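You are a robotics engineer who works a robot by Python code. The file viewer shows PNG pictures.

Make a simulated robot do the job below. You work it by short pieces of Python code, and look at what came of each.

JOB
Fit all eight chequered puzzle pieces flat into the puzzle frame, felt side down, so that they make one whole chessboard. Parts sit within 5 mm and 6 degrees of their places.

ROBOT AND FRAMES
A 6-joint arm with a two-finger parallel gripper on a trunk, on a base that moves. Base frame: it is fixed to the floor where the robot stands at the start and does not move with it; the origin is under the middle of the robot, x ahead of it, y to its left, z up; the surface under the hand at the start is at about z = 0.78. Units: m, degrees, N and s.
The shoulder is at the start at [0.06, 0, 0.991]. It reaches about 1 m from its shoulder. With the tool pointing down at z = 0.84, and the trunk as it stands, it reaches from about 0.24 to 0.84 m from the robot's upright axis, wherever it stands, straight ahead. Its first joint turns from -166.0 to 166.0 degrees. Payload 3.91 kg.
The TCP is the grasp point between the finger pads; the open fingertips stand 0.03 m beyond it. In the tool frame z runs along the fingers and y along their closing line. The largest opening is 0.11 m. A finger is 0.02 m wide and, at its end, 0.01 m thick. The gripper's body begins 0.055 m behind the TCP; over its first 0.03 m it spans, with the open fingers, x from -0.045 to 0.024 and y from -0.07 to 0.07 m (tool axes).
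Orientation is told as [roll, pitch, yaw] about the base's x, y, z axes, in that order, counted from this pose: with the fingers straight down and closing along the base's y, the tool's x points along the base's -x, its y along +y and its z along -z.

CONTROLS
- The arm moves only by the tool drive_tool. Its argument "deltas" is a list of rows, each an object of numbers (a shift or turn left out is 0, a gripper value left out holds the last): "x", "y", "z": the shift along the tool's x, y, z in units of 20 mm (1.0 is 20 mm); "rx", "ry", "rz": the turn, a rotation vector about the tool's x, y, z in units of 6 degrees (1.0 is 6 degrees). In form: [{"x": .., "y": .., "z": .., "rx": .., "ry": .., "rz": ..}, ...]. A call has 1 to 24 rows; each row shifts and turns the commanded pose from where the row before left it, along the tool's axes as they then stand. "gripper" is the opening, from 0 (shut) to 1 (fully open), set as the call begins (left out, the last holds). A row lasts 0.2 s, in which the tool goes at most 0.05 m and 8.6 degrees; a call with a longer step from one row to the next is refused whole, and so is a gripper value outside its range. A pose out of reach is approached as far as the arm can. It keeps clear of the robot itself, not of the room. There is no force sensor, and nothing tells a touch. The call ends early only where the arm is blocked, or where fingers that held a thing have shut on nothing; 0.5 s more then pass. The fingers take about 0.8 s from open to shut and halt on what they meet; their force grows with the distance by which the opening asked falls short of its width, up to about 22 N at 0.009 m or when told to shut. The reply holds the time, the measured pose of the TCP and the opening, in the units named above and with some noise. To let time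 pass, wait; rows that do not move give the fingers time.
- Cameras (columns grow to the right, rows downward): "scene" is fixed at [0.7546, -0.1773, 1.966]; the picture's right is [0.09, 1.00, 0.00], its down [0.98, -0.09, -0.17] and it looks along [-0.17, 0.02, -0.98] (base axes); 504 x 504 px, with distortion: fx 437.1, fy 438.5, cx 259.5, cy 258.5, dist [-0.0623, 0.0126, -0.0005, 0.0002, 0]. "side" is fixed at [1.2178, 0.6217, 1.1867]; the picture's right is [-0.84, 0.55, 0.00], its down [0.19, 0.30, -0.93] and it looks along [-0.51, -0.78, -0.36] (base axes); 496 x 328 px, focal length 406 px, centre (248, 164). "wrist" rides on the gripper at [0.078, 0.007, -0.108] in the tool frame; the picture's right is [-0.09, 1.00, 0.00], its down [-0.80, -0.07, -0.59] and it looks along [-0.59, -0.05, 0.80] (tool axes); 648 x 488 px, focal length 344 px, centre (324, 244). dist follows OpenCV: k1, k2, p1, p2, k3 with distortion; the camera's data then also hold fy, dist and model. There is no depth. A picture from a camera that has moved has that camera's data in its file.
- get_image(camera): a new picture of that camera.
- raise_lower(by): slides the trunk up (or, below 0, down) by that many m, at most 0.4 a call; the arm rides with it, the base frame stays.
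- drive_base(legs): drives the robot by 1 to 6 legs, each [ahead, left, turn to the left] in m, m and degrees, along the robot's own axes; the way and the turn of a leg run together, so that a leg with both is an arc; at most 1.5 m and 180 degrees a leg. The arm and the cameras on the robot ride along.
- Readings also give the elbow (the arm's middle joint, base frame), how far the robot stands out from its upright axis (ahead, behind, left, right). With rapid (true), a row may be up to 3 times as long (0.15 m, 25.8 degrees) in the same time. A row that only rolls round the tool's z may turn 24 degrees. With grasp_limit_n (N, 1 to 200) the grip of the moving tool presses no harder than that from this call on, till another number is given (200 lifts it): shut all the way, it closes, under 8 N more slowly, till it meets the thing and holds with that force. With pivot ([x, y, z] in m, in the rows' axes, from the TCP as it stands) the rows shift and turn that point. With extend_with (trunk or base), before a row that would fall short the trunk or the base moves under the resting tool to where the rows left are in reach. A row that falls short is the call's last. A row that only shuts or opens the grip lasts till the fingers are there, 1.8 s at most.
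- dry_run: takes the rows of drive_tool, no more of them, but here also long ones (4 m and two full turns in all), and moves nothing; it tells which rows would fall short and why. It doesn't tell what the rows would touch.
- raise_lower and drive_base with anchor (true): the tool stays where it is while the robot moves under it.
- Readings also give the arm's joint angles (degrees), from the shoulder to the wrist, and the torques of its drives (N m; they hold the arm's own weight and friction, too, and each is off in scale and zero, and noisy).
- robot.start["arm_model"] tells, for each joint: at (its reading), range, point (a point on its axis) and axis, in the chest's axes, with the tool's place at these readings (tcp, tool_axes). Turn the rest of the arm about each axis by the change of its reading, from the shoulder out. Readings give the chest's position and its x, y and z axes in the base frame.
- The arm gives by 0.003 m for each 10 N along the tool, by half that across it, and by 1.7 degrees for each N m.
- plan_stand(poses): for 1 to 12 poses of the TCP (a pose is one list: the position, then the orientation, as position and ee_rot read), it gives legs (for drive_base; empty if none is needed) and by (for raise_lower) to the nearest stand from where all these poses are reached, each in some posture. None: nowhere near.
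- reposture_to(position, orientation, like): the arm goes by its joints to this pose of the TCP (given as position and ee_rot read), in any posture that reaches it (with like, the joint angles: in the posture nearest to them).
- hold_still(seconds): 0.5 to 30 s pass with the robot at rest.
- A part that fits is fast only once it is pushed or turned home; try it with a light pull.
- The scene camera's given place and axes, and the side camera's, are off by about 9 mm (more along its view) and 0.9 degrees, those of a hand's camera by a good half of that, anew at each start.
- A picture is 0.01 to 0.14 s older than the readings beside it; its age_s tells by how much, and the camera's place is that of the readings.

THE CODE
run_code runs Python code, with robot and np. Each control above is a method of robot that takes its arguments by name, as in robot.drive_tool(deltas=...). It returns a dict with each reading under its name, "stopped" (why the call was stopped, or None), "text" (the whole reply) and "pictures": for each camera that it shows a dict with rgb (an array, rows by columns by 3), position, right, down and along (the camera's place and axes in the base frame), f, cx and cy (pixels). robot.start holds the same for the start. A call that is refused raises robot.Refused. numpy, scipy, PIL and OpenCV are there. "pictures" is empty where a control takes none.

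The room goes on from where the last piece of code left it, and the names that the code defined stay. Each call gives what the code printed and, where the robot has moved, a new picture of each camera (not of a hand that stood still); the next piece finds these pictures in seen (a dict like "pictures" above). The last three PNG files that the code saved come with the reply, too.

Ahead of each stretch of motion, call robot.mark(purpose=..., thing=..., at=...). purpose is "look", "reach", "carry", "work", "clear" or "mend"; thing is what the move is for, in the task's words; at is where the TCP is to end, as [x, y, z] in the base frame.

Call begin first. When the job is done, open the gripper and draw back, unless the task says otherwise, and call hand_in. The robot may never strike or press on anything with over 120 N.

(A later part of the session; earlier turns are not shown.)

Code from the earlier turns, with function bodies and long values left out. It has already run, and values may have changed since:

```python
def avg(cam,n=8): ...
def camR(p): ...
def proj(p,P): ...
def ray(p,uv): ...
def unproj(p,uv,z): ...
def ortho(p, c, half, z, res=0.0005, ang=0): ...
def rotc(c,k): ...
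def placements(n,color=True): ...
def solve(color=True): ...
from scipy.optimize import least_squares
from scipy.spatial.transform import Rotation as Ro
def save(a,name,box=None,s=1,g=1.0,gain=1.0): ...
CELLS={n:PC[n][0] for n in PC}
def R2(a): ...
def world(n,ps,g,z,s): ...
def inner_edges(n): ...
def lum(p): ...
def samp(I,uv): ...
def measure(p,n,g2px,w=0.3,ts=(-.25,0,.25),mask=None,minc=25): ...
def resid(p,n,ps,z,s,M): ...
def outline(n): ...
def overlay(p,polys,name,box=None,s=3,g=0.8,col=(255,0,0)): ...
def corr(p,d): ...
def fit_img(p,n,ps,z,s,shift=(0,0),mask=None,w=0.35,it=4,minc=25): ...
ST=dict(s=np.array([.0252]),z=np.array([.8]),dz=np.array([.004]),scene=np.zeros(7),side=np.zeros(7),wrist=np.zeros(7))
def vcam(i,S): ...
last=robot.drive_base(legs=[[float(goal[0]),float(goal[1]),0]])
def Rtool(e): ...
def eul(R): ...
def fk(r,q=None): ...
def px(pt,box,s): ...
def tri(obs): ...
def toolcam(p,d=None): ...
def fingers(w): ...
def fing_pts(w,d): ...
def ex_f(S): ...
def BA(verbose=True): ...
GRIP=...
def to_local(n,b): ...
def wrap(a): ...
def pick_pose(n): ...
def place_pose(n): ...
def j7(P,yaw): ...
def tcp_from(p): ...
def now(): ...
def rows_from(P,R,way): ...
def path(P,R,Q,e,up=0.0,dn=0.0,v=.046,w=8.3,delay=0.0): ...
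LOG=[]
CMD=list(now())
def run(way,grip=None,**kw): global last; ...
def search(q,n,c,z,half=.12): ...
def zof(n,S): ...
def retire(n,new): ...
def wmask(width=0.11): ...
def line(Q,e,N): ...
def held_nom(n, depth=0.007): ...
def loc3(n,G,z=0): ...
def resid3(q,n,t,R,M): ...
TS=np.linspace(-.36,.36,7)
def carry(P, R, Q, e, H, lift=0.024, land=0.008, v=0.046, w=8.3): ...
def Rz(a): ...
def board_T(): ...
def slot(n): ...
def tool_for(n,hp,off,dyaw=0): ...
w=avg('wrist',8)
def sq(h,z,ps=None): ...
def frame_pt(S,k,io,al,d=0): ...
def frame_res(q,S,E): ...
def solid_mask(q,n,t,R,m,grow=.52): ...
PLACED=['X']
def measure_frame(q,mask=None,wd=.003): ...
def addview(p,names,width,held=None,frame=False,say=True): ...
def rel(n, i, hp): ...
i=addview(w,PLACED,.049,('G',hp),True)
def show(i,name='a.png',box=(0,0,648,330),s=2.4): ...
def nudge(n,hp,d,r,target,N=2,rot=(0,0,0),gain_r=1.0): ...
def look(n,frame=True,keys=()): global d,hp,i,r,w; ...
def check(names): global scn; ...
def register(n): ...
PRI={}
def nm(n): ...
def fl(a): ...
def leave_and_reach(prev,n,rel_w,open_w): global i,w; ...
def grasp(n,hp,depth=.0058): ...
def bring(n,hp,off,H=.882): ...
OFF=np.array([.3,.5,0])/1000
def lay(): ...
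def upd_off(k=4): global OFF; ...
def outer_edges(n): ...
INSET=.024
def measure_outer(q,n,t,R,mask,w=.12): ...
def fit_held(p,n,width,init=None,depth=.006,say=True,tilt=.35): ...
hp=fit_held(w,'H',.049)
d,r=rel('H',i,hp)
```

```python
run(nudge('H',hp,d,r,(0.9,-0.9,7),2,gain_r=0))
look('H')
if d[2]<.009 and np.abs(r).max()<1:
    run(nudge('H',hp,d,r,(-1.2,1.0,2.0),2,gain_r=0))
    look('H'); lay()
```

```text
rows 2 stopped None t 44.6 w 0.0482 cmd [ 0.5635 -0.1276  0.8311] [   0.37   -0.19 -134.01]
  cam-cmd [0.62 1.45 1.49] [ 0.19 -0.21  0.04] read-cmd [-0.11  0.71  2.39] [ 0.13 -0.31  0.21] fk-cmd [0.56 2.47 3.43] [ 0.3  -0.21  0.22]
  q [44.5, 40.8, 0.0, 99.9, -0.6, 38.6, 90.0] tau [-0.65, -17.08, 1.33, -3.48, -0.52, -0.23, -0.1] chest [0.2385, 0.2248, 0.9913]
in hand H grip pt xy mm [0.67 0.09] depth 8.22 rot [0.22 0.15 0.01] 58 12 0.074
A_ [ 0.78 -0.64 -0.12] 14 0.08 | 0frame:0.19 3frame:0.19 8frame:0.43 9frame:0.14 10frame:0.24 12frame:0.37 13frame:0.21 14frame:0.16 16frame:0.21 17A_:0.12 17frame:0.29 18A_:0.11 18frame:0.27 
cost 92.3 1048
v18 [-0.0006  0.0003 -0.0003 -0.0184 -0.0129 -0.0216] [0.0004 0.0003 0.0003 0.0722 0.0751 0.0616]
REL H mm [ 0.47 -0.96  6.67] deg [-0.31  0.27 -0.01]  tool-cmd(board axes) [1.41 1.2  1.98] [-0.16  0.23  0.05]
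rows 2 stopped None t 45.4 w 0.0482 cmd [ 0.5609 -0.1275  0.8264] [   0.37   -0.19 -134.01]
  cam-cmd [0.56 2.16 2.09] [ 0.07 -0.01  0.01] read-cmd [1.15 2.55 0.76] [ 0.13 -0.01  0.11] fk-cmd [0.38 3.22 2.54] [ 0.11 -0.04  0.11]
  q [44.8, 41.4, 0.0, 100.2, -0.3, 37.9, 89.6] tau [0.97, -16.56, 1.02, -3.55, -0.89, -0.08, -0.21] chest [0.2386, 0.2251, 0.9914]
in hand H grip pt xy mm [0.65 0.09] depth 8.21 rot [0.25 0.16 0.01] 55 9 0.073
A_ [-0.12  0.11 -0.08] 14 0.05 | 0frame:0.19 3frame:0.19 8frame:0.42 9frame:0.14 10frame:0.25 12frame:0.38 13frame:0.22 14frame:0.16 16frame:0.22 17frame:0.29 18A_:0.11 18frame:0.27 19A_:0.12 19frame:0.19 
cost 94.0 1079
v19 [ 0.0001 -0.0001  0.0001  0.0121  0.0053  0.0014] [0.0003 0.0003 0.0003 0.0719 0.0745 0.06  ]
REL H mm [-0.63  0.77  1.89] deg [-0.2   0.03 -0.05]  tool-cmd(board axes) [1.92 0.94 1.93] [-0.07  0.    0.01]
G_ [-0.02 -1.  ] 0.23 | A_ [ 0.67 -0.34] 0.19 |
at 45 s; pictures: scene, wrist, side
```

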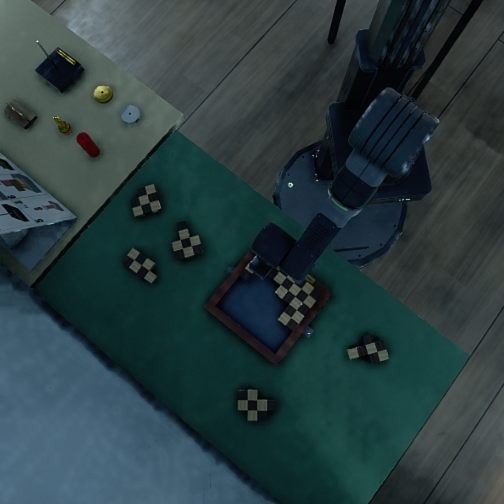

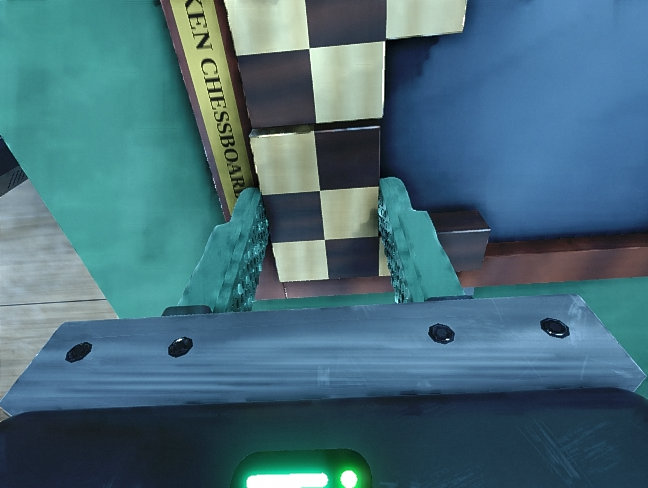

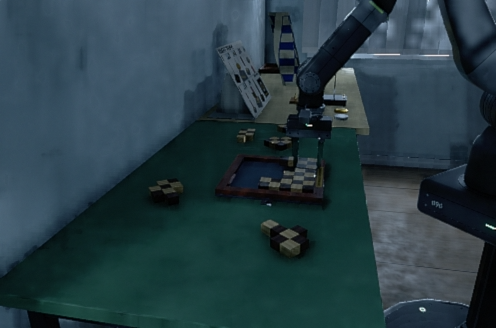

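```python
assert check('F')
register('H'); upd_off(6)
hp=leave_and_reach('H','F',.06,.06)
check(PLACED+list('BCDE'))
```

```text
F [-0.   0.  -0.1] 21 0.07 ok | 
OFF [0.4 1.7 1.5]
rows 1 stopped None t 46.2 w 0.0602 cmd [ 0.5609 -0.1275  0.8264] [   0.37   -0.19 -134.01]
  cam-cmd [-0.4   1.3   2.16] [-0.11  0.17 -0.06] read-cmd [0.05 0.95 0.46] [-0.07  0.09  0.01] fk-cmd [-0.23  1.93  3.15] [-0.09  0.17  0.05]
  q [45.0, 41.4, 0.0, 99.9, 0.0, 38.4, 89.2] tau [-0.85, -17.53, 1.05, -3.12, -0.55, -0.23, -0.06] chest [0.2384, 0.2248, 0.9913]
rows 11 stopped None t 48.9 w 0.0602 cmd [0.785  0.1136 0.8355] [   0.      0.   -170.61]
  cam-cmd [0.01 4.31 1.75] [ 0.01 -0.06  0.13] read-cmd [-1.2   4.23  0.67] [0.1  0.   0.21] fk-cmd [0.15 4.05 0.17] [ 0.14 -0.01  0.24]
  q [5.4, 45.2, 0.0, 89.0, -0.1, 45.7, 165.3] tau [-0.12, -19.02, 0.91, -4.33, -0.47, -0.22, -0.13] chest [0.2396, 0.2255, 0.9895]
F [ 0.02  0.2  -0.09] 28 0.08 | 0frame:0.19 3frame:0.19 8frame:0.42 9frame:0.14 10frame:0.24 12frame:0.38 13frame:0.22 14frame:0.15 16frame:0.22 17frame:0.29 18frame:0.27 19A_:0.12 19frame:0.19 20F:0.07 
cost 94.8 1116
z [0.7991] [0.0008]
wrist [ 0.0007 -0.0007  0.0026 -0.0367  0.0893 -0.3937 -0.1774] [0.0002 0.0005 0.0007 0.0876 0.0594 0.0478 0.0164]
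F [ 0.8113  0.1196 99.3053] [0.0003 0.0003 0.134 ]
v20 [ 0.0001 -0.      0.0001  0.004   0.0082 -0.0015] [0.0003 0.0003 0.0003 0.076  0.0761 0.0781]
in hand F grip pt xy mm [0.06 2.36] depth -7.95 rot [ 0.19 -0.19  0.23] 64 15 0.103
X [-0.7 -0.  -0.4] 15 0.04 ok | G_ [0.  0.1 0.1] 18 0.05 ok | A_ [-0.4  0.  -0.4] 24 0.05 ok | H_ [-0.2 -0.3  0.2] 27 0.05 ok | B [-0.  -0.  -0.3] 30 0.07 ok | C [-0.  0.  0.] 27 0.07 ok | D [ 0.  -0.1 -0.1] 24 0.05 ok | E [ 0.   0.  -0.1] 27 0.12 ok |
at 49 s; pictures: scene, wrist, side
```

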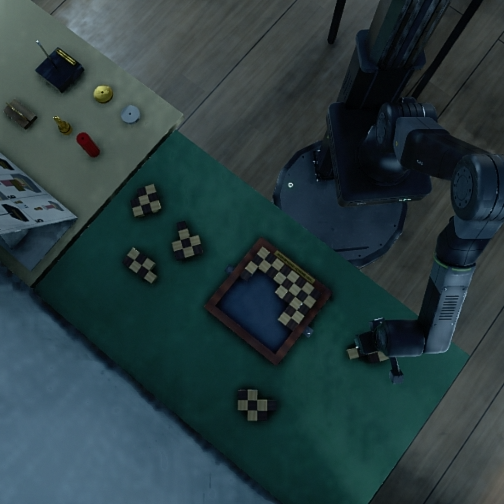

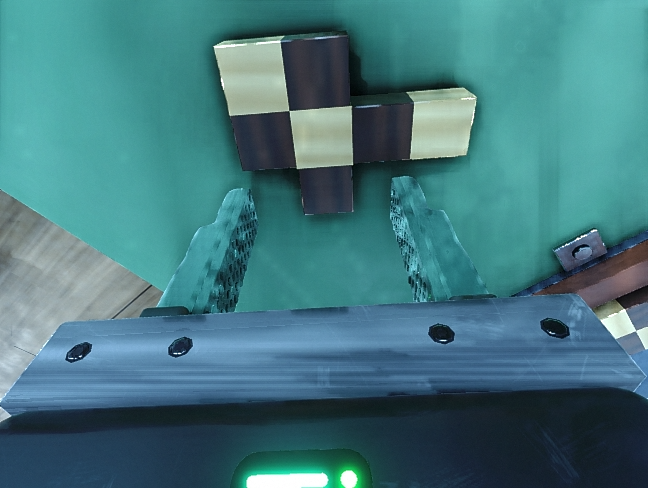

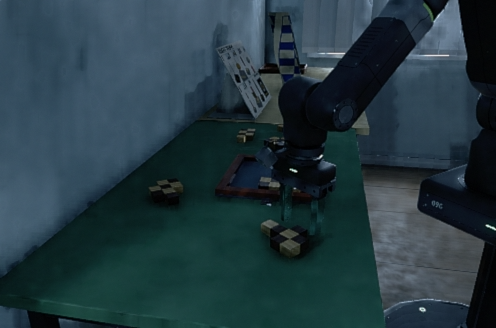

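```python
def grasp(n,hp,depth=.0058):
    t,R=hp; g=R@loc3(n,to_local(n,GRIP[n][0]))+t; Rn=held_nom(n)[1]
    yaw=Ro.from_matrix(R@Rn.T).as_rotvec()[2]
    assert np.abs(g[:2]).max()<.007 and abs(yaw)<.06 and .034<g[2]<.043
    Q=CMD[0]+CMD[1]@(g-[0,0,.03-depth])
    Q=.5*Q+.5*(pick_pose(n)[0]+[0,0,.03-depth]-OFF)
    run(line(Q,CMD[1]@Ro.from_rotvec([0,0,yaw*.6]).as_matrix(),3))
    run([tuple(CMD)],grip=0)
    wd=GRIP[n][1]*.025-.001
    assert abs(last['grip_width']-wd)<.003
    t,R=fit_held(avg('wrist',6),n,wd,depth=depth); t0,Rn=held_nom(n,depth)
    assert np.linalg.norm(t-t0)<.005 and np.degrees(Ro.from_matrix(R@Rn.T).magnitude())<1.5
    return t,R
hp=grasp('F',hp,.012)
bring('F',hp,(-2.0,-3.0),H=.878)
look('F'); show(i); lay()
```

```text
rows 3 stopped None t 49.8 w 0.0602 cmd [0.7852 0.1124 0.8156] [   0.      0.   -170.75]
  cam-cmd [-0.02  4.59  1.7 ] [0.04 0.1  0.21] read-cmd [0.18 4.75 2.03] [0.   0.   0.35] fk-cmd [1.18 5.   0.73] [ 0.13 -0.01  0.37]
  q [5.4, 47.4, 0.0, 89.1, -0.1, 43.4, 165.3] tau [-0.48, -20.25, 1.22, -3.82, -0.52, -0.2, -0.12] chest [0.2398, 0.2255, 0.9895]
rows 1 stopped None t 50.9 w 0.0233 cmd [0.7852 0.1124 0.8156] [   0.      0.   -170.75]
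  cam-cmd [-0.24  4.89  2.38] [-0.07 -0.1   0.03] read-cmd [0.58 4.25 1.93] [ 0.   -0.1   0.05] fk-cmd [1.55 4.34 0.58] [ 0.04 -0.09  0.  ]
  q [5.5, 47.5, 0.0, 88.9, 0.0, 43.6, 165.5] tau [-0.04, -20.3, 1.11, -3.76, -0.63, -0.05, -0.13] chest [0.2397, 0.2255, 0.9895]
in hand F grip pt xy mm [-1.26  0.14] depth 12.26 rot [ 0.1  -0.36  0.16] 56 13 0.09
rows 18 stopped None t 54.9 w 0.0232 cmd [ 0.6595 -0.1572  0.844 ] [  0.1    0.36 -43.79]
  cam-cmd [-0.65  0.81  2.36] [-0.21 -0.17  0.  ] read-cmd [0.8  1.63 1.12] [-0.3  -0.06  0.19] fk-cmd [-0.05  2.07  1.36] [-0.22 -0.22  0.11]
  q [39.7, 46.7, 0.0, 83.6, -0.1, 49.8, 4.3] tau [-0.28, -20.9, 0.97, -4.87, -0.57, -0.05, -0.09] chest [0.239, 0.2245, 0.9903]
in hand F grip pt xy mm [-1.26  0.14] depth 12.12 rot [0.01 0.03 0.15] 62 19 0.077
G_ [ 0.17 -0.56 -0.06] 22 0.15 | A_ [-0.31 -0.59  0.06] 6 0.04 | H_ [-0.56 -1.24  0.07] 11 0.07 | 0frame:0.19 3frame:0.19 8frame:0.44 9frame:0.16 10frame:0.20 12frame:0.36 13frame:0.28 14frame:0.14 16frame:0.21 17frame:0.29 18frame:0.28 19frame:0.20 20F:0.07 21G_:0.08 21A_:0.08 21H_:0.07 21frame:0.32 
cost 101.2 1183
v21 [ 0.0004 -0.0006  0.0005  0.0361  0.0465  0.0062] [0.0003 0.0003 0.0002 0.0677 0.0578 0.0603]
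REL F mm [-2.77 -2.72 23.02] deg [0.26 0.07 0.09]  tool-cmd(board axes) [0.62 1.24 1.57] [-0.14  0.16  0.03]
G_ [-0.01 -1.01] 0.21 | A_ [ 0.58 -0.3 ] 0.22 | H_ [-0.93  0.57] 0.05 |
at 55 s; pictures: scene, wrist, side, a.png
```

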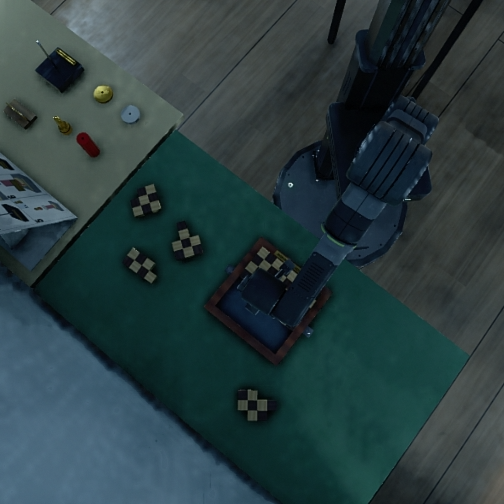

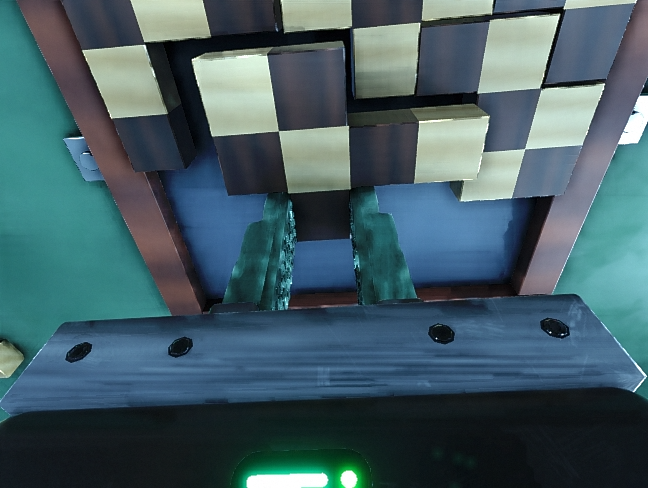

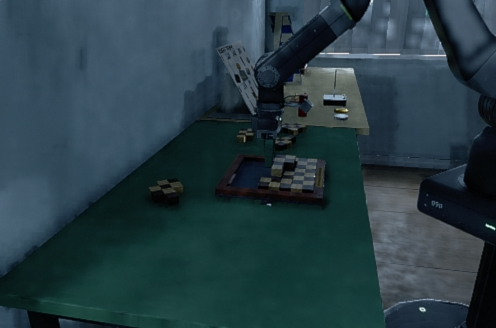

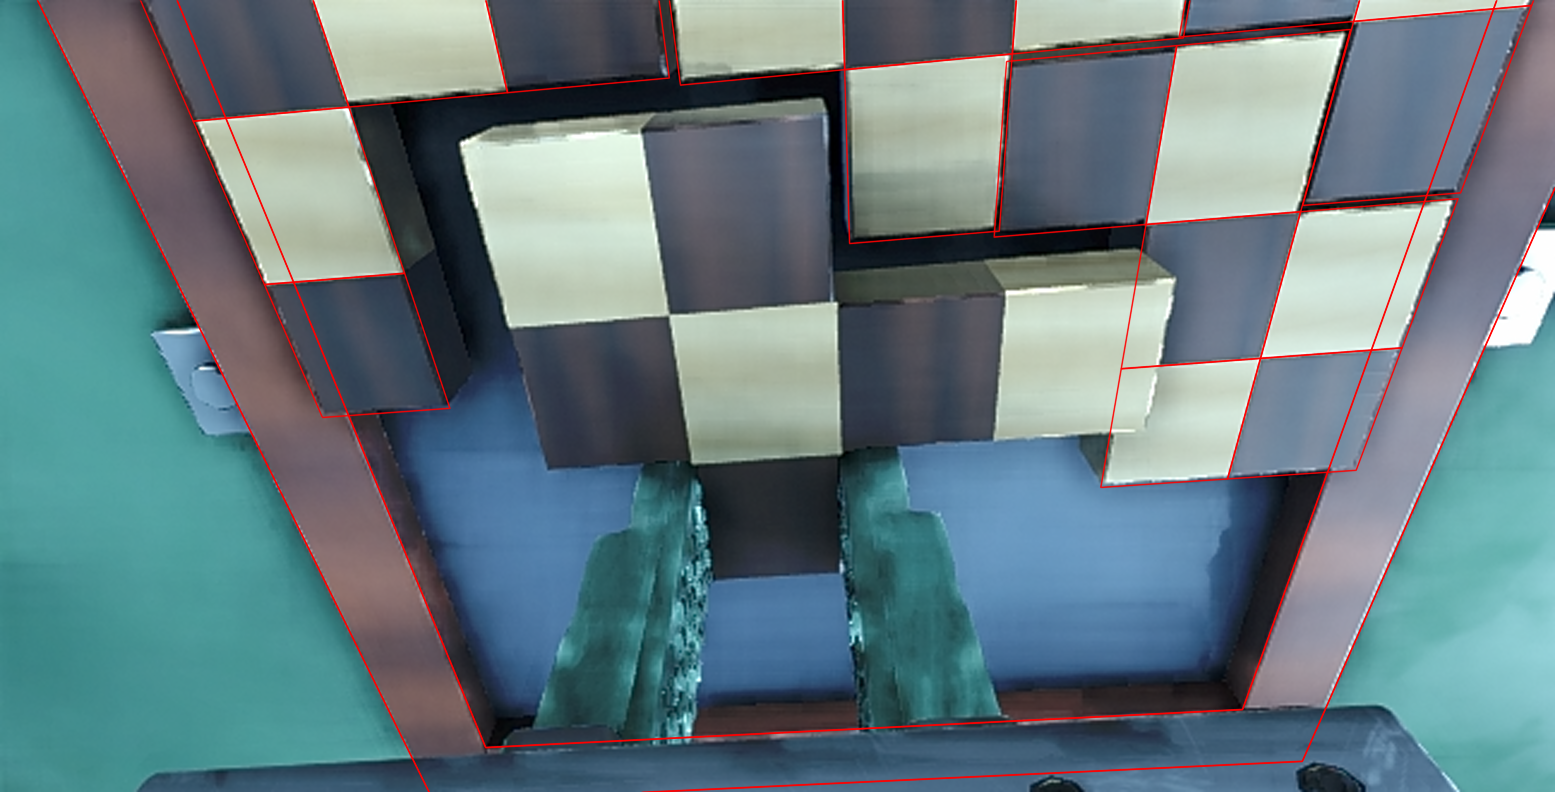

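```python
GEN=[0]
def refresh(names=None):
    GEN[0]+=1
    for k in names or PLACED[1:]:
        new=k+str(GEN[0]); retire(k,new); PRI[new]=PRI[k]; PRI[k]=(ST[k]-ST['X']).copy()
def via(n,pts,gain_r=0):
    return [nudge(n,hp,d,r,p,1,gain_r=gain_r)[0] for p in pts]
run(via('F',[(-2.4,-2.6,18),(-2,-2.4,9),(-1.5,-2,3),(0,-.2,1.5),(1.3,1.5,0.8)]))
refresh(['G_','A_'])
look('F'); show(i); lay()
```

```text
rows 5 stopped None t 56.2 w 0.0232 cmd [ 0.6593 -0.1514  0.8218] [  0.1    0.36 -43.79]
  cam-cmd [0.94 0.55 3.14] [-0.26 -0.34  0.01] read-cmd [1.51 0.07 3.14] [-0.3  -0.16  0.19] fk-cmd [0.77 1.43 1.85] [-0.2  -0.32  0.02]
  q [39.2, 48.6, 0.0, 84.7, -0.1, 46.7, 4.9] tau [-1.72, -20.73, 1.18, -3.86, -0.33, 0.04, -0.05] chest [0.2389, 0.2245, 0.9903]
in hand F grip pt xy mm [-1.35  0.09] depth 12.04 rot [0.1  0.06 0.25] 62 19 0.242
G_ [ 1.26  0.71 -0.01] 21 0.18 | A_ [0.49 0.06 0.12] 6 0.04 | H_ [ 0.24 -0.5   0.04] 12 0.06 | 0frame:0.19 3frame:0.19 8frame:0.44 9frame:0.19 10frame:0.19 12frame:0.35 13frame:0.30 14frame:0.16 16frame:0.21 17frame:0.29 18frame:0.28 19frame:0.20 21H_:0.07 21G_1:0.08 21A_1:0.08 21frame:0.31 22G_:0.08 22A_:0.05 22H_:0.07 22frame:0.42 
cost 106.9 1247
v22 [-0.0004 -0.0006  0.0005  0.0397  0.0088  0.0428] [0.0002 0.0003 0.0002 0.0684 0.0549 0.0663]
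REL F mm [1.4  0.08 1.3 ] deg [ 0.11  0.22 -0.05]  tool-cmd(board axes) [ 0.73 -0.03  2.28] [-0.31  0.22 -0.02]
G_ [ 0.59 -0.74] 0.02 | A_ [ 0.57 -0.28] 0.24 | H_ [-0.95  0.55] 0.06 |
at 56 s; pictures: scene, wrist, side, a.png
```

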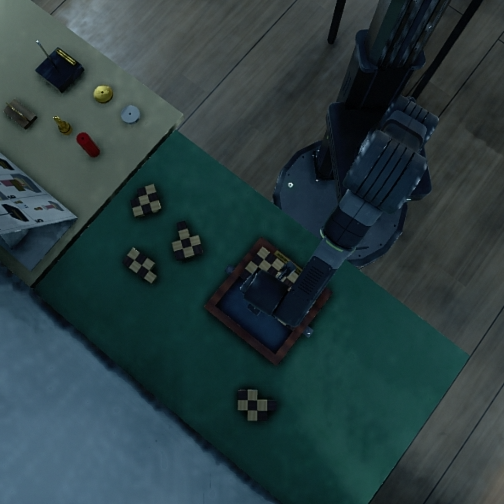

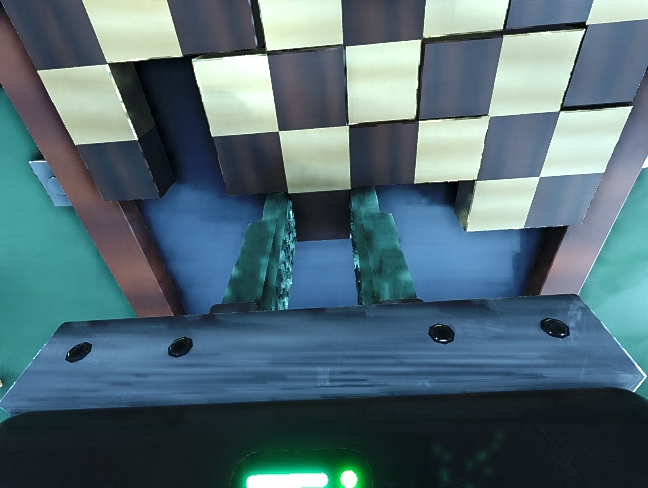

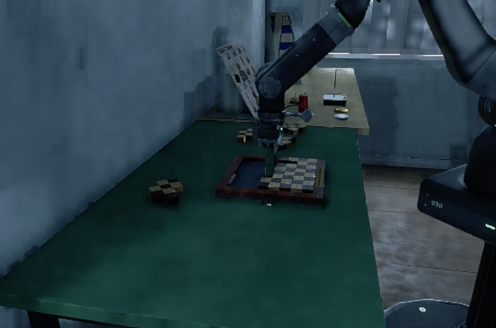

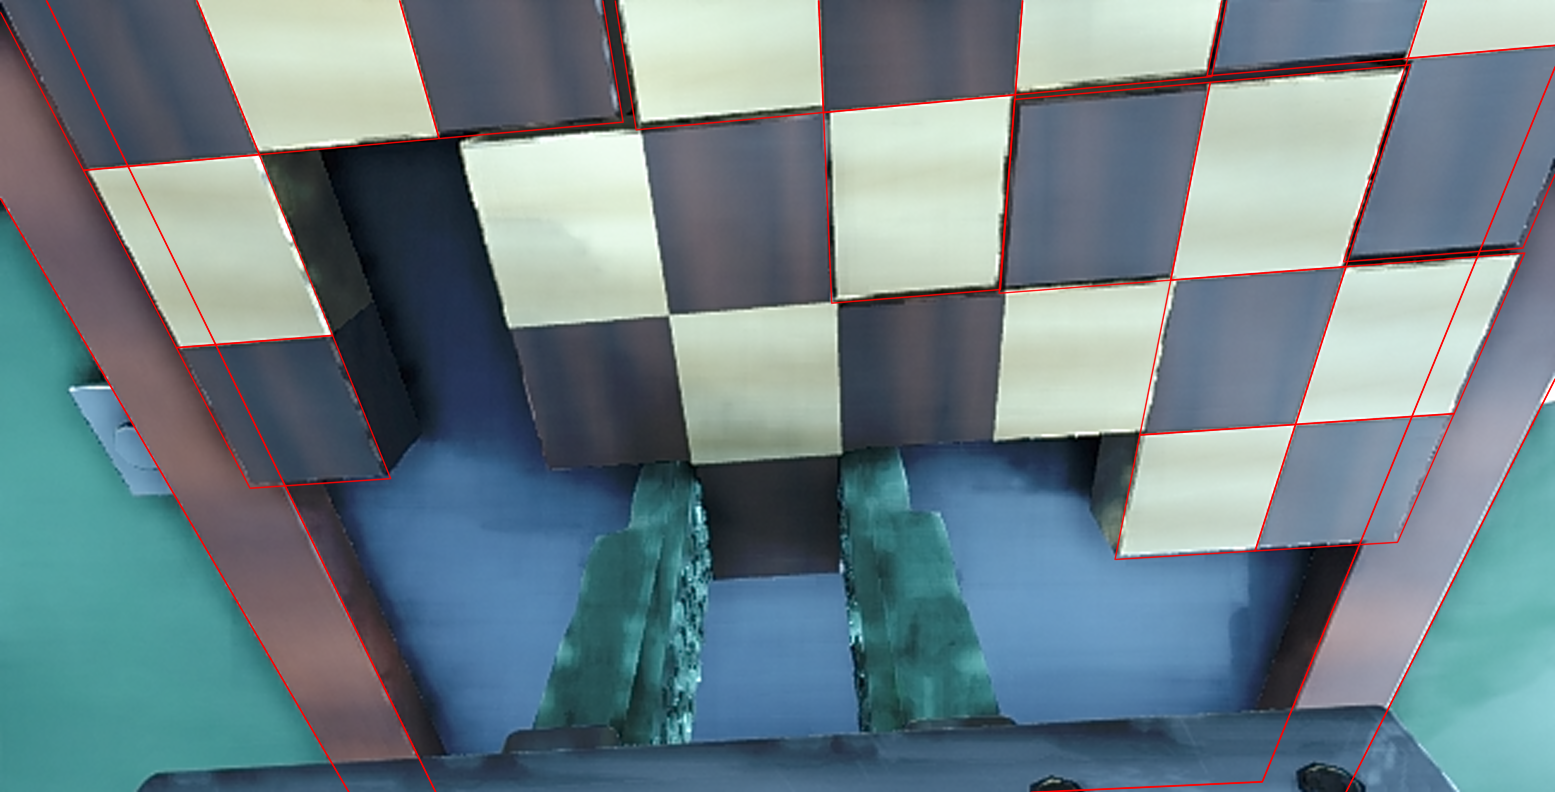

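```python
robot.mark(purpose='work',thing=nm('F'),at=fl(via('F',[(1.3,2.0,0.8)])[0][0]))
run(via('F',[(1.3,2.0,0.8)]))
refresh()
look('F'); lay()
```

```text
rows 1 stopped None t 56.5 w 0.0232 cmd [ 0.6578 -0.1501  0.8213] [  0.1    0.36 -43.79]
  cam-cmd [1.07 0.7  1.47] [-0.18 -0.38 -0.05] read-cmd [-0.34  0.41  1.04] [-0.1  -0.26  0.09] fk-cmd [0.97 1.02 1.59] [-0.19 -0.42  0.01]
  q [39.2, 48.5, 0.0, 85.1, -0.1, 46.3, 4.9] tau [-2.02, -19.82, 1.16, -2.41, -0.08, 0.8, -0.07] chest [0.239, 0.2243, 0.9903]
in hand F grip pt xy mm [-1.34  0.07] depth 12.02 rot [0.06 0.11 0.25] 60 17 0.254
G_ [-1.13  1.35 -0.06] 23 0.12 | A_ [-0.54  1.14 -0.2 ] 6 0.05 | H_ [0.17 0.86 0.21] 13 0.1 | 0frame:0.19 3frame:0.20 8frame:0.44 9frame:0.22 10frame:0.18 12frame:0.36 13frame:0.30 14frame:0.16 16frame:0.21 17frame:0.29 18frame:0.28 19frame:0.20 21frame:0.30 22G_2:0.08 22A_2:0.04 22H_2:0.06 22frame:0.41 23G_:0.06 23A_:0.08 23H_:0.10 23frame:0.38 
cost 112.3 1317
v23 [-0.0004  0.0006  0.0001  0.0073  0.0049  0.0196] [0.0003 0.0004 0.0003 0.0706 0.0614 0.0695]
REL F mm [1.37 1.18 0.35] deg [ 0.1   0.12 -0.09]  tool-cmd(board axes) [ 0.77 -0.79  1.8 ] [-0.37  0.16 -0.06]
G_ [0.53 0.25] -0.01 | A_ [0.59 0.33] 0.06 | H_ [-0.87  0.38] 0.25 |
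at 57 s; pictures: scene, wrist, side
```

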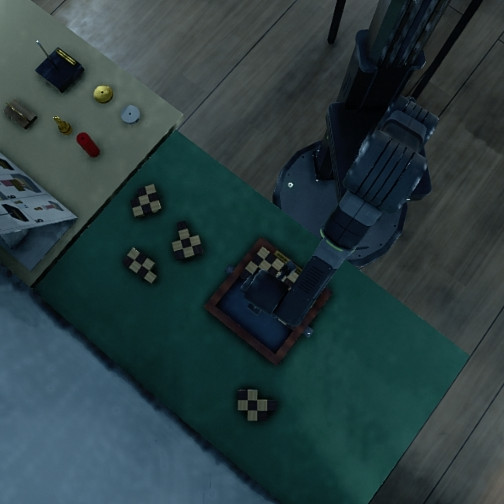

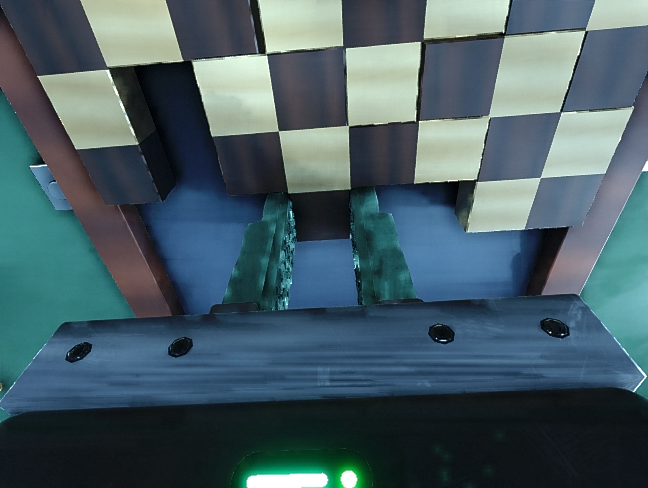

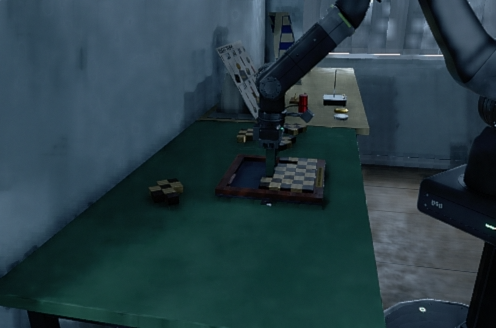

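```python
def leave_and_reach(prev,n,rel_w,open_w,up=.02):
    global w,i
    a,ya=pick_pose(n)
    robot.mark(purpose='clear',thing=nm(prev),at=fl(CMD[0]+[0,0,.02]))
    if rel_w==open_w: run([tuple(CMD)],grip=rel_w); lift=.016
    else: run([tuple(CMD)]+line(CMD[0]+[0,0,up],CMD[1],1),grip=rel_w); lift=.002
    robot.mark(purpose='reach',thing=nm(n),at=fl(a+[0,0,.023]))
    run(carry(*CMD,a+[0,0,.03+.008]-OFF,[0,0,ya],.872,lift=lift,land=.006),grip=open_w)
    w=avg('wrist',6); i=addview(w,[k for k in 'ABCDEFH' if k+'_' not in PLACED],open_w); BA([n,'v%d'%i])
    return fit_held(w,n,open_w,depth=-.008)
assert check('BCD')
register('F'); upd_off(10)
hp=leave_and_reach('F','C',.036,.095)
check(PLACED+list('BE'))
```

```text
B [ 0.  -0.  -0.2] 30 0.08 ok | C [-0.1  0.   0. ] 27 0.07 ok | D [ 0.  -0.1 -0.1] 24 0.05 ok | 
OFF [0.2 2.2 1.8]
rows 2 stopped None t 57.9 w 0.0362 cmd [ 0.6578 -0.1501  0.8413] [  0.1    0.36 -43.79]
  cam-cmd [1.32 1.3  3.24] [ 0.21 -0.03 -0.04] read-cmd [1.26 1.01 2.24] [ 0.3   0.14 -0.01] fk-cmd [0.41 2.4  1.27] [ 0.14  0.01 -0.01]
  q [39.3, 46.5, 0.0, 84.6, 0.4, 49.2, 4.5] tau [-0.43, -19.46, 1.26, -4.96, -0.59, -0.07, -0.13] chest [0.239, 0.2246, 0.9903]
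rows 10 stopped None t 60.2 w 0.0946 cmd [ 0.5113 -0.338   0.8351] [ 0.    0.   10.86]
  cam-cmd [-0.63  1.35  0.39] [-0.08  0.06 -0.22] read-cmd [-0.5   1.89  1.96] [ 0.   -0.1  -0.06] fk-cmd [0.32 1.79 2.72] [-0.14 -0.03 -0.11]
  q [63.3, 54.6, 0.0, 68.4, 0.0, 56.8, -73.8] tau [-0.81, -23.64, 1.23, -5.37, -0.76, -0.17, -0.04] chest [0.239, 0.2238, 0.9915]
C [-0.25  0.41 -0.06] 36 0.45 | D [-1.03  1.63 -0.14] 19 0.21 | 0frame:0.19 3frame:0.19 8frame:0.44 9frame:0.22 10frame:0.19 12frame:0.35 13frame:0.32 14frame:0.17 16frame:0.21 17frame:0.29 18frame:0.28 19frame:0.20 21frame:0.30 22frame:0.41 23G_:0.06 23A_:0.08 23H_:0.10 23frame:0.37 24C:0.09 24D:0.06 
cost 117.0 1381
C [ 0.4863 -0.3405 10.8439] [0.0003 0.0003 0.0952]
v24 [-0.0003  0.0005 -0.0011 -0.0283 -0.0035 -0.044 ] [0.0003 0.0003 0.0003 0.0739 0.0621 0.0517]
in hand C grip pt xy mm [-1.3   1.08] depth -8.04 rot [-0.03  0.21 -0.11] 79 16 0.102
X [-0.5  0.  -0.3] 15 0.04 ok | G_ [-0.2  0.5  0.2] 18 0.04 ok | A_ [-0.5  0.6 -0.3] 24 0.03 ok | H_ [-0.4  0.3  0.1] 27 0.05 ok | F_ [-0.4  0.4  0.1] 21 0.06 ok | B [ 0.  -0.  -0.3] 30 0.08 ok | E [ 0.   0.  -0.1] 27 0.12 ok |
at 60 s; pictures: scene, wrist, side
```

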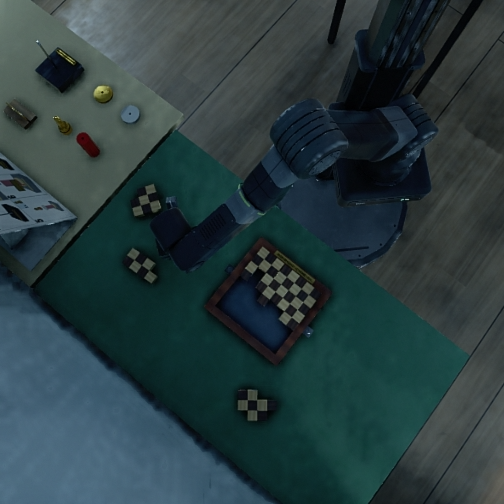

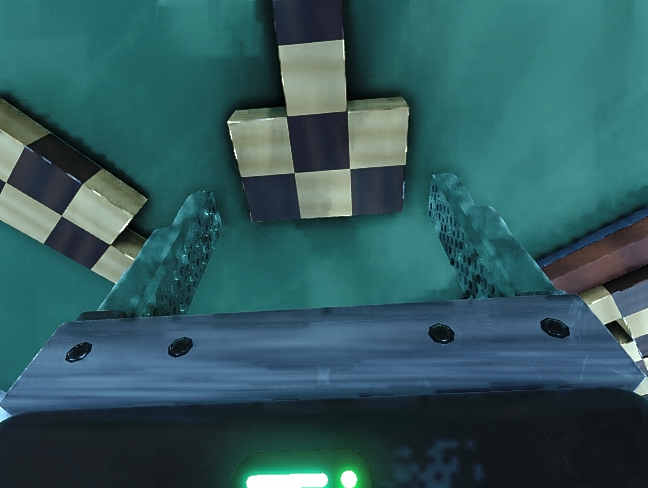

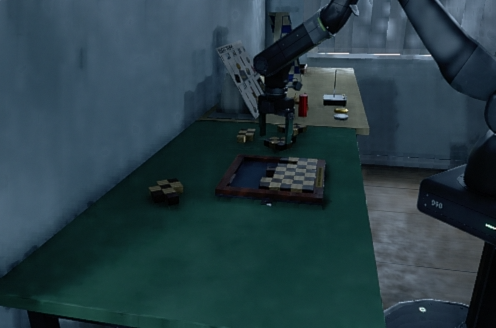

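```python
hp=grasp('C',hp,.0072)
bring('C',hp,(0.5,-2.5),H=.88)
look('C'); show(i); lay()
```

```text
rows 3 stopped None t 61.3 w 0.0946 cmd [ 0.5118 -0.3373  0.8198] [ 0.    0.   10.93]
  cam-cmd [1.67 1.71 1.52] [-0.02  0.04  0.18] read-cmd [0.85 2.39 1.97] [0.   0.   0.37] fk-cmd [1.21 2.21 3.07] [-0.07  0.07  0.28]
  q [63.1, 55.9, 0.0, 68.7, -0.1, 55.3, -74.0] tau [-0.29, -23.98, 1.08, -4.99, -0.71, -0.2, -0.16] chest [0.239, 0.2238, 0.9914]
rows 1 stopped None t 62.5 w 0.0732 cmd [ 0.5118 -0.3373  0.8198] [ 0.    0.   10.93]
  cam-cmd [1.9  1.8  3.05] [0.21 0.15 0.12] read-cmd [0.75 2.69 2.17] [0.2  0.   0.37] fk-cmd [1.31 2.66 3.45] [0.15 0.05 0.22]
  q [63.1, 55.9, 0.0, 68.6, 0.0, 55.6, -74.0] tau [-0.55, -23.62, 1.05, -5.73, -0.69, -0.02, -0.13] chest [0.239, 0.2238, 0.9914]
in hand C grip pt xy mm [1.25 0.06] depth 6.95 rot [0.09 0.18 0.14] 79 18 0.119
rows 10 stopped None t 65.0 w 0.0732 cmd [ 0.6454 -0.2102  0.849 ] [  0.09  -0.18 -43.88]
  cam-cmd [-0.35  1.19 -0.1 ] [-0.26 -0.06 -0.18] read-cmd [-0.83  1.81  0.85] [-0.29 -0.12  0.08] fk-cmd [0.94 2.38 2.36] [-0.28 -0.17  0.06]
  q [44.8, 48.9, 0.0, 77.8, -0.2, 52.9, -0.6] tau [-0.52, -21.72, 1.02, -5.05, -0.72, -0.11, -0.18] chest [0.2394, 0.2243, 0.9915]
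in hand C grip pt xy mm [1.23 0.06] depth 6.96 rot [0.23 0.2  0.18] 78 17 0.11
F_ [-0.43 -0.11 -0.2 ] 16 0.22 | 0frame:0.19 3frame:0.20 8frame:0.44 9frame:0.23 10frame:0.21 12frame:0.34 13frame:0.31 14frame:0.16 16frame:0.20 17frame:0.29 18frame:0.27 19frame:0.21 21frame:0.30 22frame:0.41 23frame:0.38 24C:0.09 24D:0.06 25F_:0.10 25frame:0.34 
cost 121.9 1423
v25 [ 0.0002  0.0004 -0.0003  0.0031  0.0134 -0.0724] [0.0003 0.0003 0.0003 0.0679 0.0691 0.0612]
REL C mm [-0.5  -2.94 21.66] deg [-0.03  0.43 -0.17]  tool-cmd(board axes) [0.8  0.92 0.37] [-0.05  0.29 -0.11]
G_ [0.52 0.25] -0.01 | A_ [0.58 0.34] 0.06 | H_ [-0.89  0.39] 0.25 | F_ [1.29 1.25] -0.2 |
at 65 s; pictures: scene, wrist, side, a.png
```

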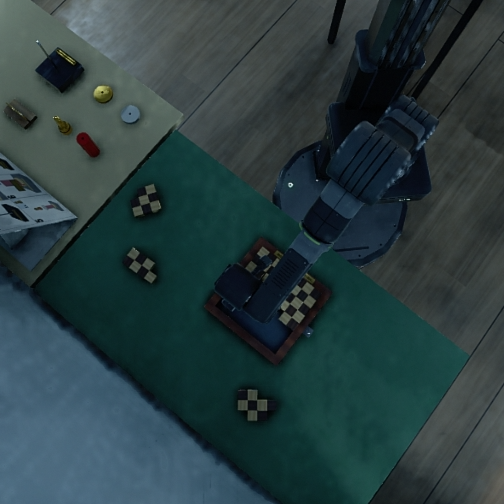

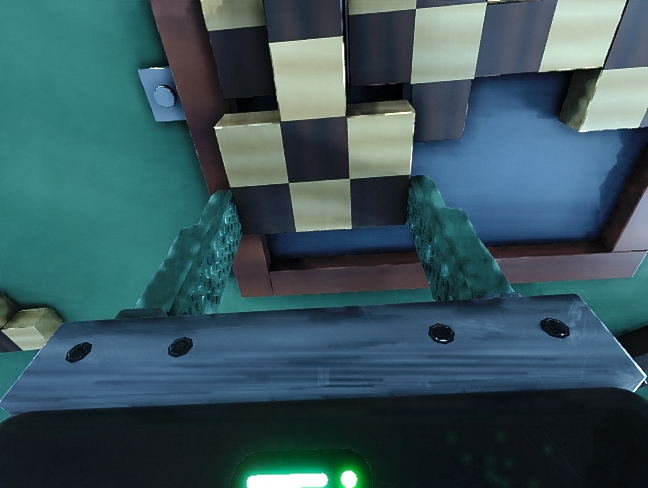

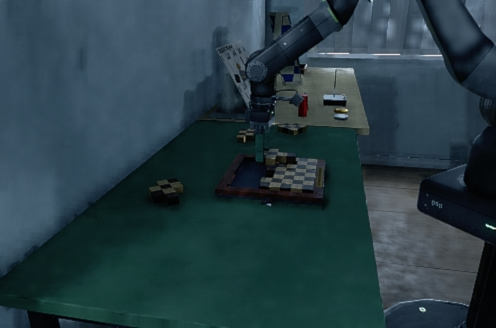

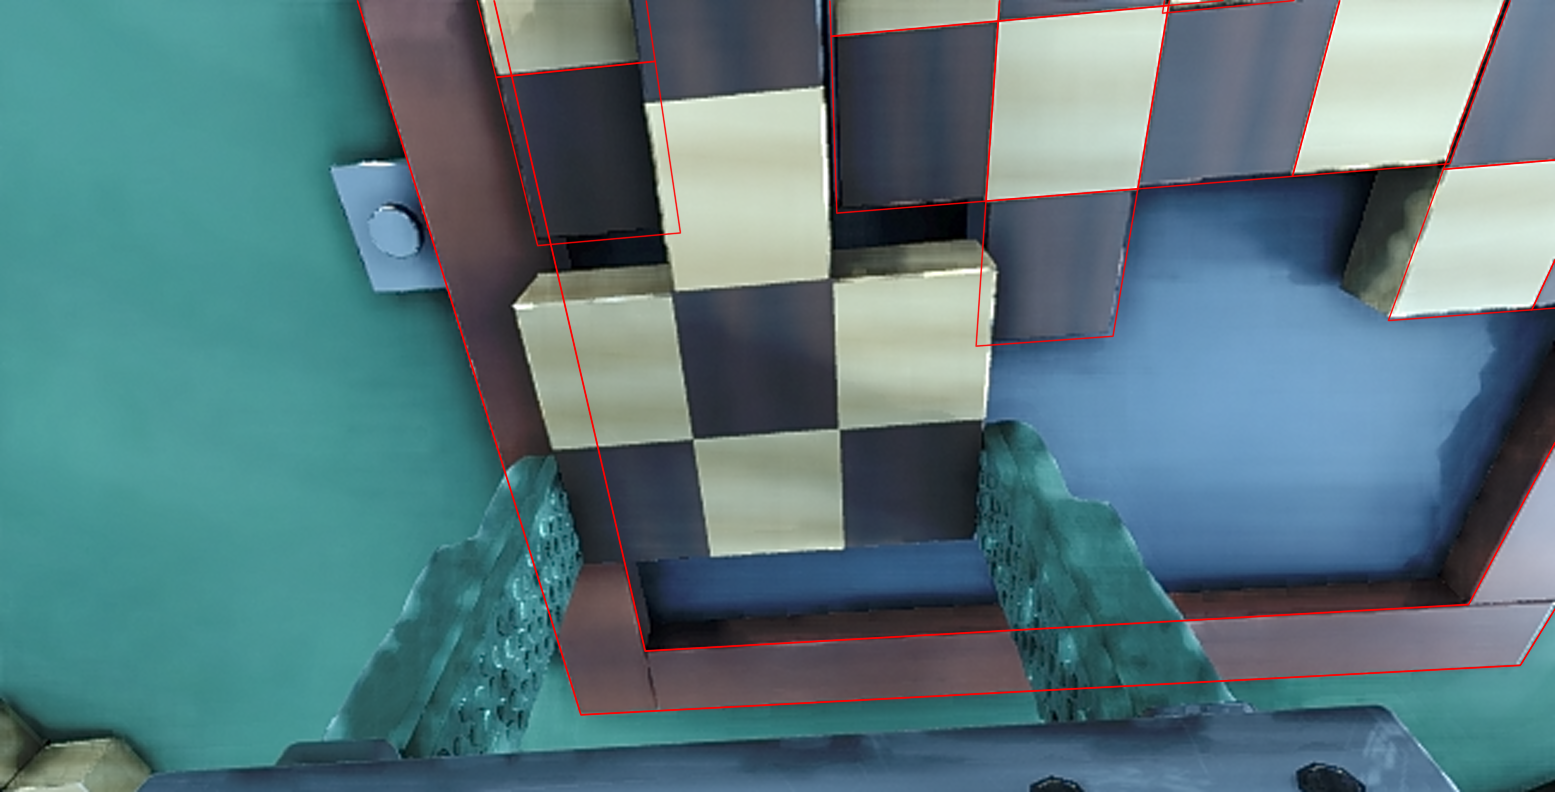

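```python
run(via('C',[(0.4,-2.7,20),(0.5,-2.4,14.5)]))
look('C'); lay()
```

```text
rows 2 stopped None t 65.7 w 0.0732 cmd [ 0.6457 -0.2091  0.8419] [  0.09  -0.18 -43.88]
  cam-cmd [0.48 1.06 0.83] [-0.32 -0.11  0.06] read-cmd [0.86 1.51 1.91] [-0.29 -0.12  0.18] fk-cmd [1.28 2.01 1.84] [-0.28 -0.17  0.06]
  q [44.7, 49.6, 0.0, 78.0, -0.2, 52.0, -0.5] tau [-0.88, -21.01, 1.01, -5.63, -0.69, -0.09, -0.05] chest [0.2394, 0.2243, 0.9914]
in hand C grip pt xy mm [1.21 0.06] depth 6.94 rot [0.16 0.17 0.14] 79 18 0.102
H_ [-0.24  0.23  0.03] 4 0.05 | F_ [-0.14 -0.05  0.08] 17 0.05 | 0frame:0.19 3frame:0.20 8frame:0.44 9frame:0.25 10frame:0.22 12frame:0.34 13frame:0.31 14frame:0.16 16frame:0.20 17frame:0.28 18frame:0.27 19frame:0.21 21frame:0.30 22frame:0.40 23frame:0.37 25F_:0.10 25frame:0.33 26H_:0.05 26F_:0.08 26frame:0.28 
cost 124.5 1462
v26 [ 0.0002  0.      0.0003  0.0427  0.0065 -0.0103] [0.0003 0.0003 0.0003 0.0658 0.0651 0.0608]
REL C mm [ 0.9  -3.11 14.7 ] deg [-0.07  0.39  0.06]  tool-cmd(board axes) [1.3  0.27 0.6 ] [-0.06  0.32  0.07]
G_ [0.53 0.43] -0.01 | A_ [0.59 0.53] 0.06 | H_ [-0.91  0.6 ] 0.25 | F_ [1.3  1.26] -0.1 |
at 66 s; pictures: scene, wrist, side
```

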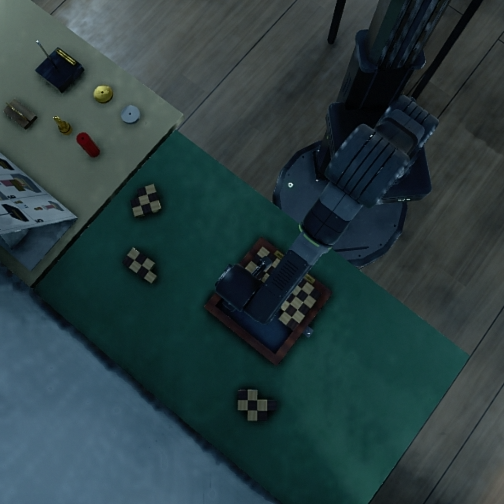

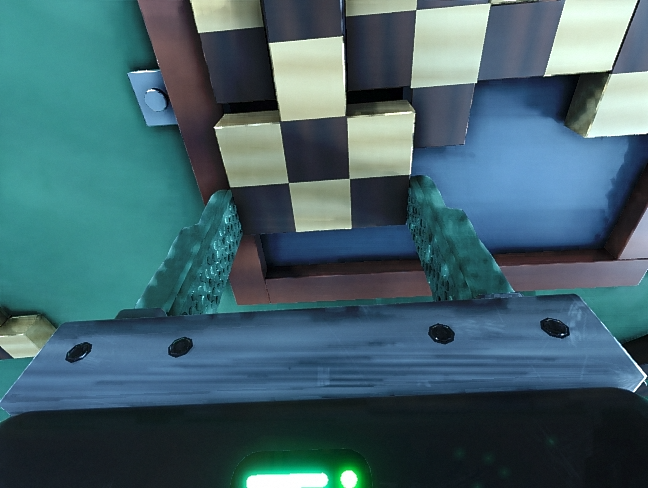

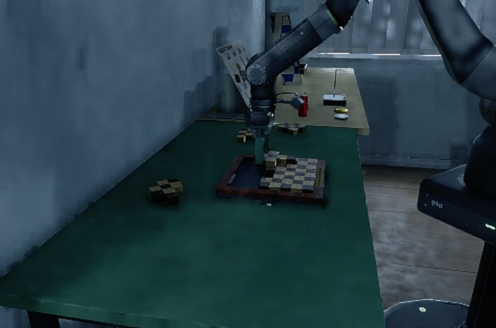

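```python
run(via('C',[(0.8,-2.6,8),(0.5,-1.2,3.5),(-0.6,1.0,2),(-1.1,1.7,1.2)]))
refresh(['H_','F_'])
look('C'); lay()
```

```text
rows 4 stopped None t 67.0 w 0.0732 cmd [ 0.6409 -0.2072  0.8284] [  0.09  -0.18 -43.88]
  cam-cmd [1.71 0.23 2.28] [-0.21 -0.16 -0.06] read-cmd [1.61 0.41 0.3 ] [-0.19 -0.12  0.08] fk-cmd [1.97 1.62 2.32] [-0.27 -0.17  0.07]
  q [44.9, 50.5, 0.0, 79.0, -0.2, 50.1, -0.7] tau [-1.05, -21.76, 0.92, -4.72, -0.69, -0.16, -0.03] chest [0.2394, 0.2243, 0.9914]
in hand C grip pt xy mm [1.22 0.07] depth 6.94 rot [0.17 0.18 0.14] 77 16 0.225
H_ [ 0.44 -0.43 -0.16] 4 0.03 | F_ [ 1.04 -0.03 -0.22] 21 0.54 | 0frame:0.19 3frame:0.20 8frame:0.45 9frame:0.27 10frame:0.22 12frame:0.36 13frame:0.28 14frame:0.13 16frame:0.20 17frame:0.28 18frame:0.28 19frame:0.22 21frame:0.30 22frame:0.40 23frame:0.37 25frame:0.33 26H_3:0.05 26F_3:0.08 26frame:0.28 27H_:0.03 27F_:0.08 27frame:0.34 
cost 129.5 1509
v27 [-0.0001 -0.0011  0.0005  0.0672 -0.0009 -0.0503] [0.0003 0.0003 0.0003 0.0698 0.0715 0.0624]
REL C mm [-0.94  1.03  1.66] deg [-0.09  0.31 -0.04]  tool-cmd(board axes) [ 1.36 -0.37  1.16] [-0.09  0.23 -0.03]
G_ [0.53 0.42] -0.0 | A_ [0.58 0.51] 0.06 | H_ [-0.91  0.84] 0.15 | F_ [1.48 1.45] -0.14 |
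at 67 s; pictures: scene, wrist, side
```

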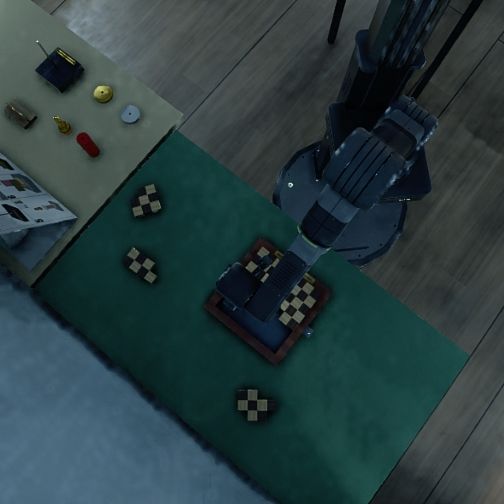

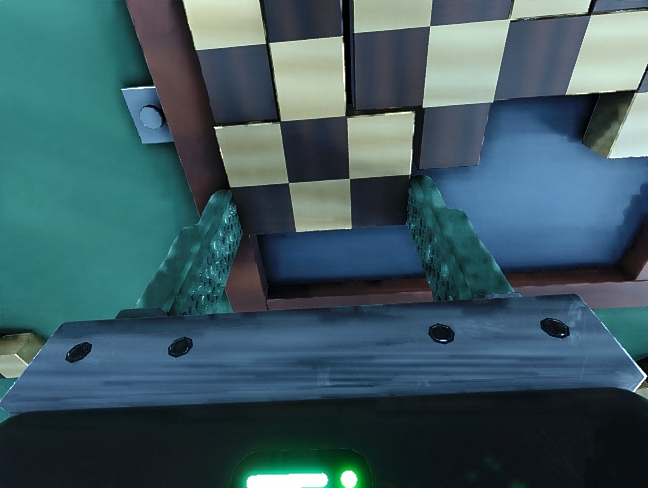

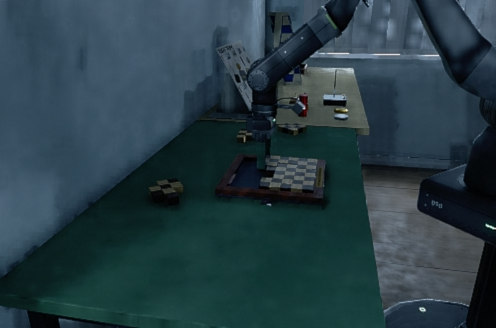

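```python
assert check('BD')
register('C'); upd_off(10)
hp=leave_and_reach('C','D',.095,.095)
check(PLACED+list('BE'))
```

```text
B [ 0.  -0.  -0.2] 30 0.08 ok | D [ 0.  -0.1 -0.2] 24 0.05 ok | 
OFF [0.7 1.2 1.7]
rows 1 stopped None t 67.5 w 0.0955 cmd [ 0.6409 -0.2072  0.8284] [  0.09  -0.18 -43.88]
  cam-cmd [1.51 0.62 2.38] [-0.21 -0.08 -0.07] read-cmd [1.51 0.71 0.3 ] [-0.19 -0.02  0.08] fk-cmd [1.67 1.82 2.46] [-0.27 -0.07  0.06]
  q [44.9, 50.5, 0.0, 79.0, -0.2, 50.2, -0.7] tau [-0.7, -21.57, 0.96, -5.07, -0.6, -0.04, -0.1] chest [0.2394, 0.2243, 0.9915]
rows 10 stopped None t 69.9 w 0.0955 cmd [ 0.5169 -0.4652  0.835 ] [  0.     0.   -39.52]
  cam-cmd [-0.31 -0.36  2.69] [ 0.05  0.12 -0.  ] read-cmd [-0.2  -0.84  2.66] [0.2  0.   0.12] fk-cmd [-0.17  0.52  3.76] [0.13 0.03 0.05]
  q [67.6, 69.7, 0.0, 35.5, 0.1, 74.8, -27.9] tau [-0.35, -28.61, 1.04, -6.96, -0.89, -0.14, -0.07] chest [0.239, 0.2233, 0.9914]
D [ 0.03 -0.16  0.  ] 32 0.1 | 0frame:0.19 3frame:0.20 8frame:0.45 9frame:0.27 10frame:0.22 12frame:0.36 13frame:0.28 14frame:0.13 16frame:0.20 17frame:0.28 18frame:0.28 19frame:0.22 21frame:0.30 22frame:0.40 23frame:0.37 25frame:0.33 26frame:0.28 27H_:0.03 27F_:0.08 27frame:0.34 28D:0.10 
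cost 131.3 1550
D [ 0.5374 -0.4803 50.4732] [0.0003 0.0003 0.0924]
v28 [ 0.0001 -0.0001  0.0002  0.0037  0.0101  0.0026] [0.0003 0.0003 0.0003 0.0754 0.0729 0.0705]
in hand D grip pt xy mm [0.2  1.72] depth -8.61 rot [0.15 0.19 0.03] 71 15 0.096
X [-0.5  0.  -0.3] 15 0.04 ok | G_ [-0.1  0.4  0.2] 18 0.04 ok | A_ [-0.4  0.5 -0.3] 24 0.03 ok | H_ [-0.1  0.1  0.2] 27 0.05 ok | F_ [-0.3  0.1  0.1] 21 0.05 ok | C_ [-0.6  0.5  0.3] 27 0.04 ok | B [ 0.  -0.  -0.2] 30 0.07 ok | E [ 0.   0.  -0.1] 27 0.12 ok |
at 70 s; pictures: scene, wrist, side
```

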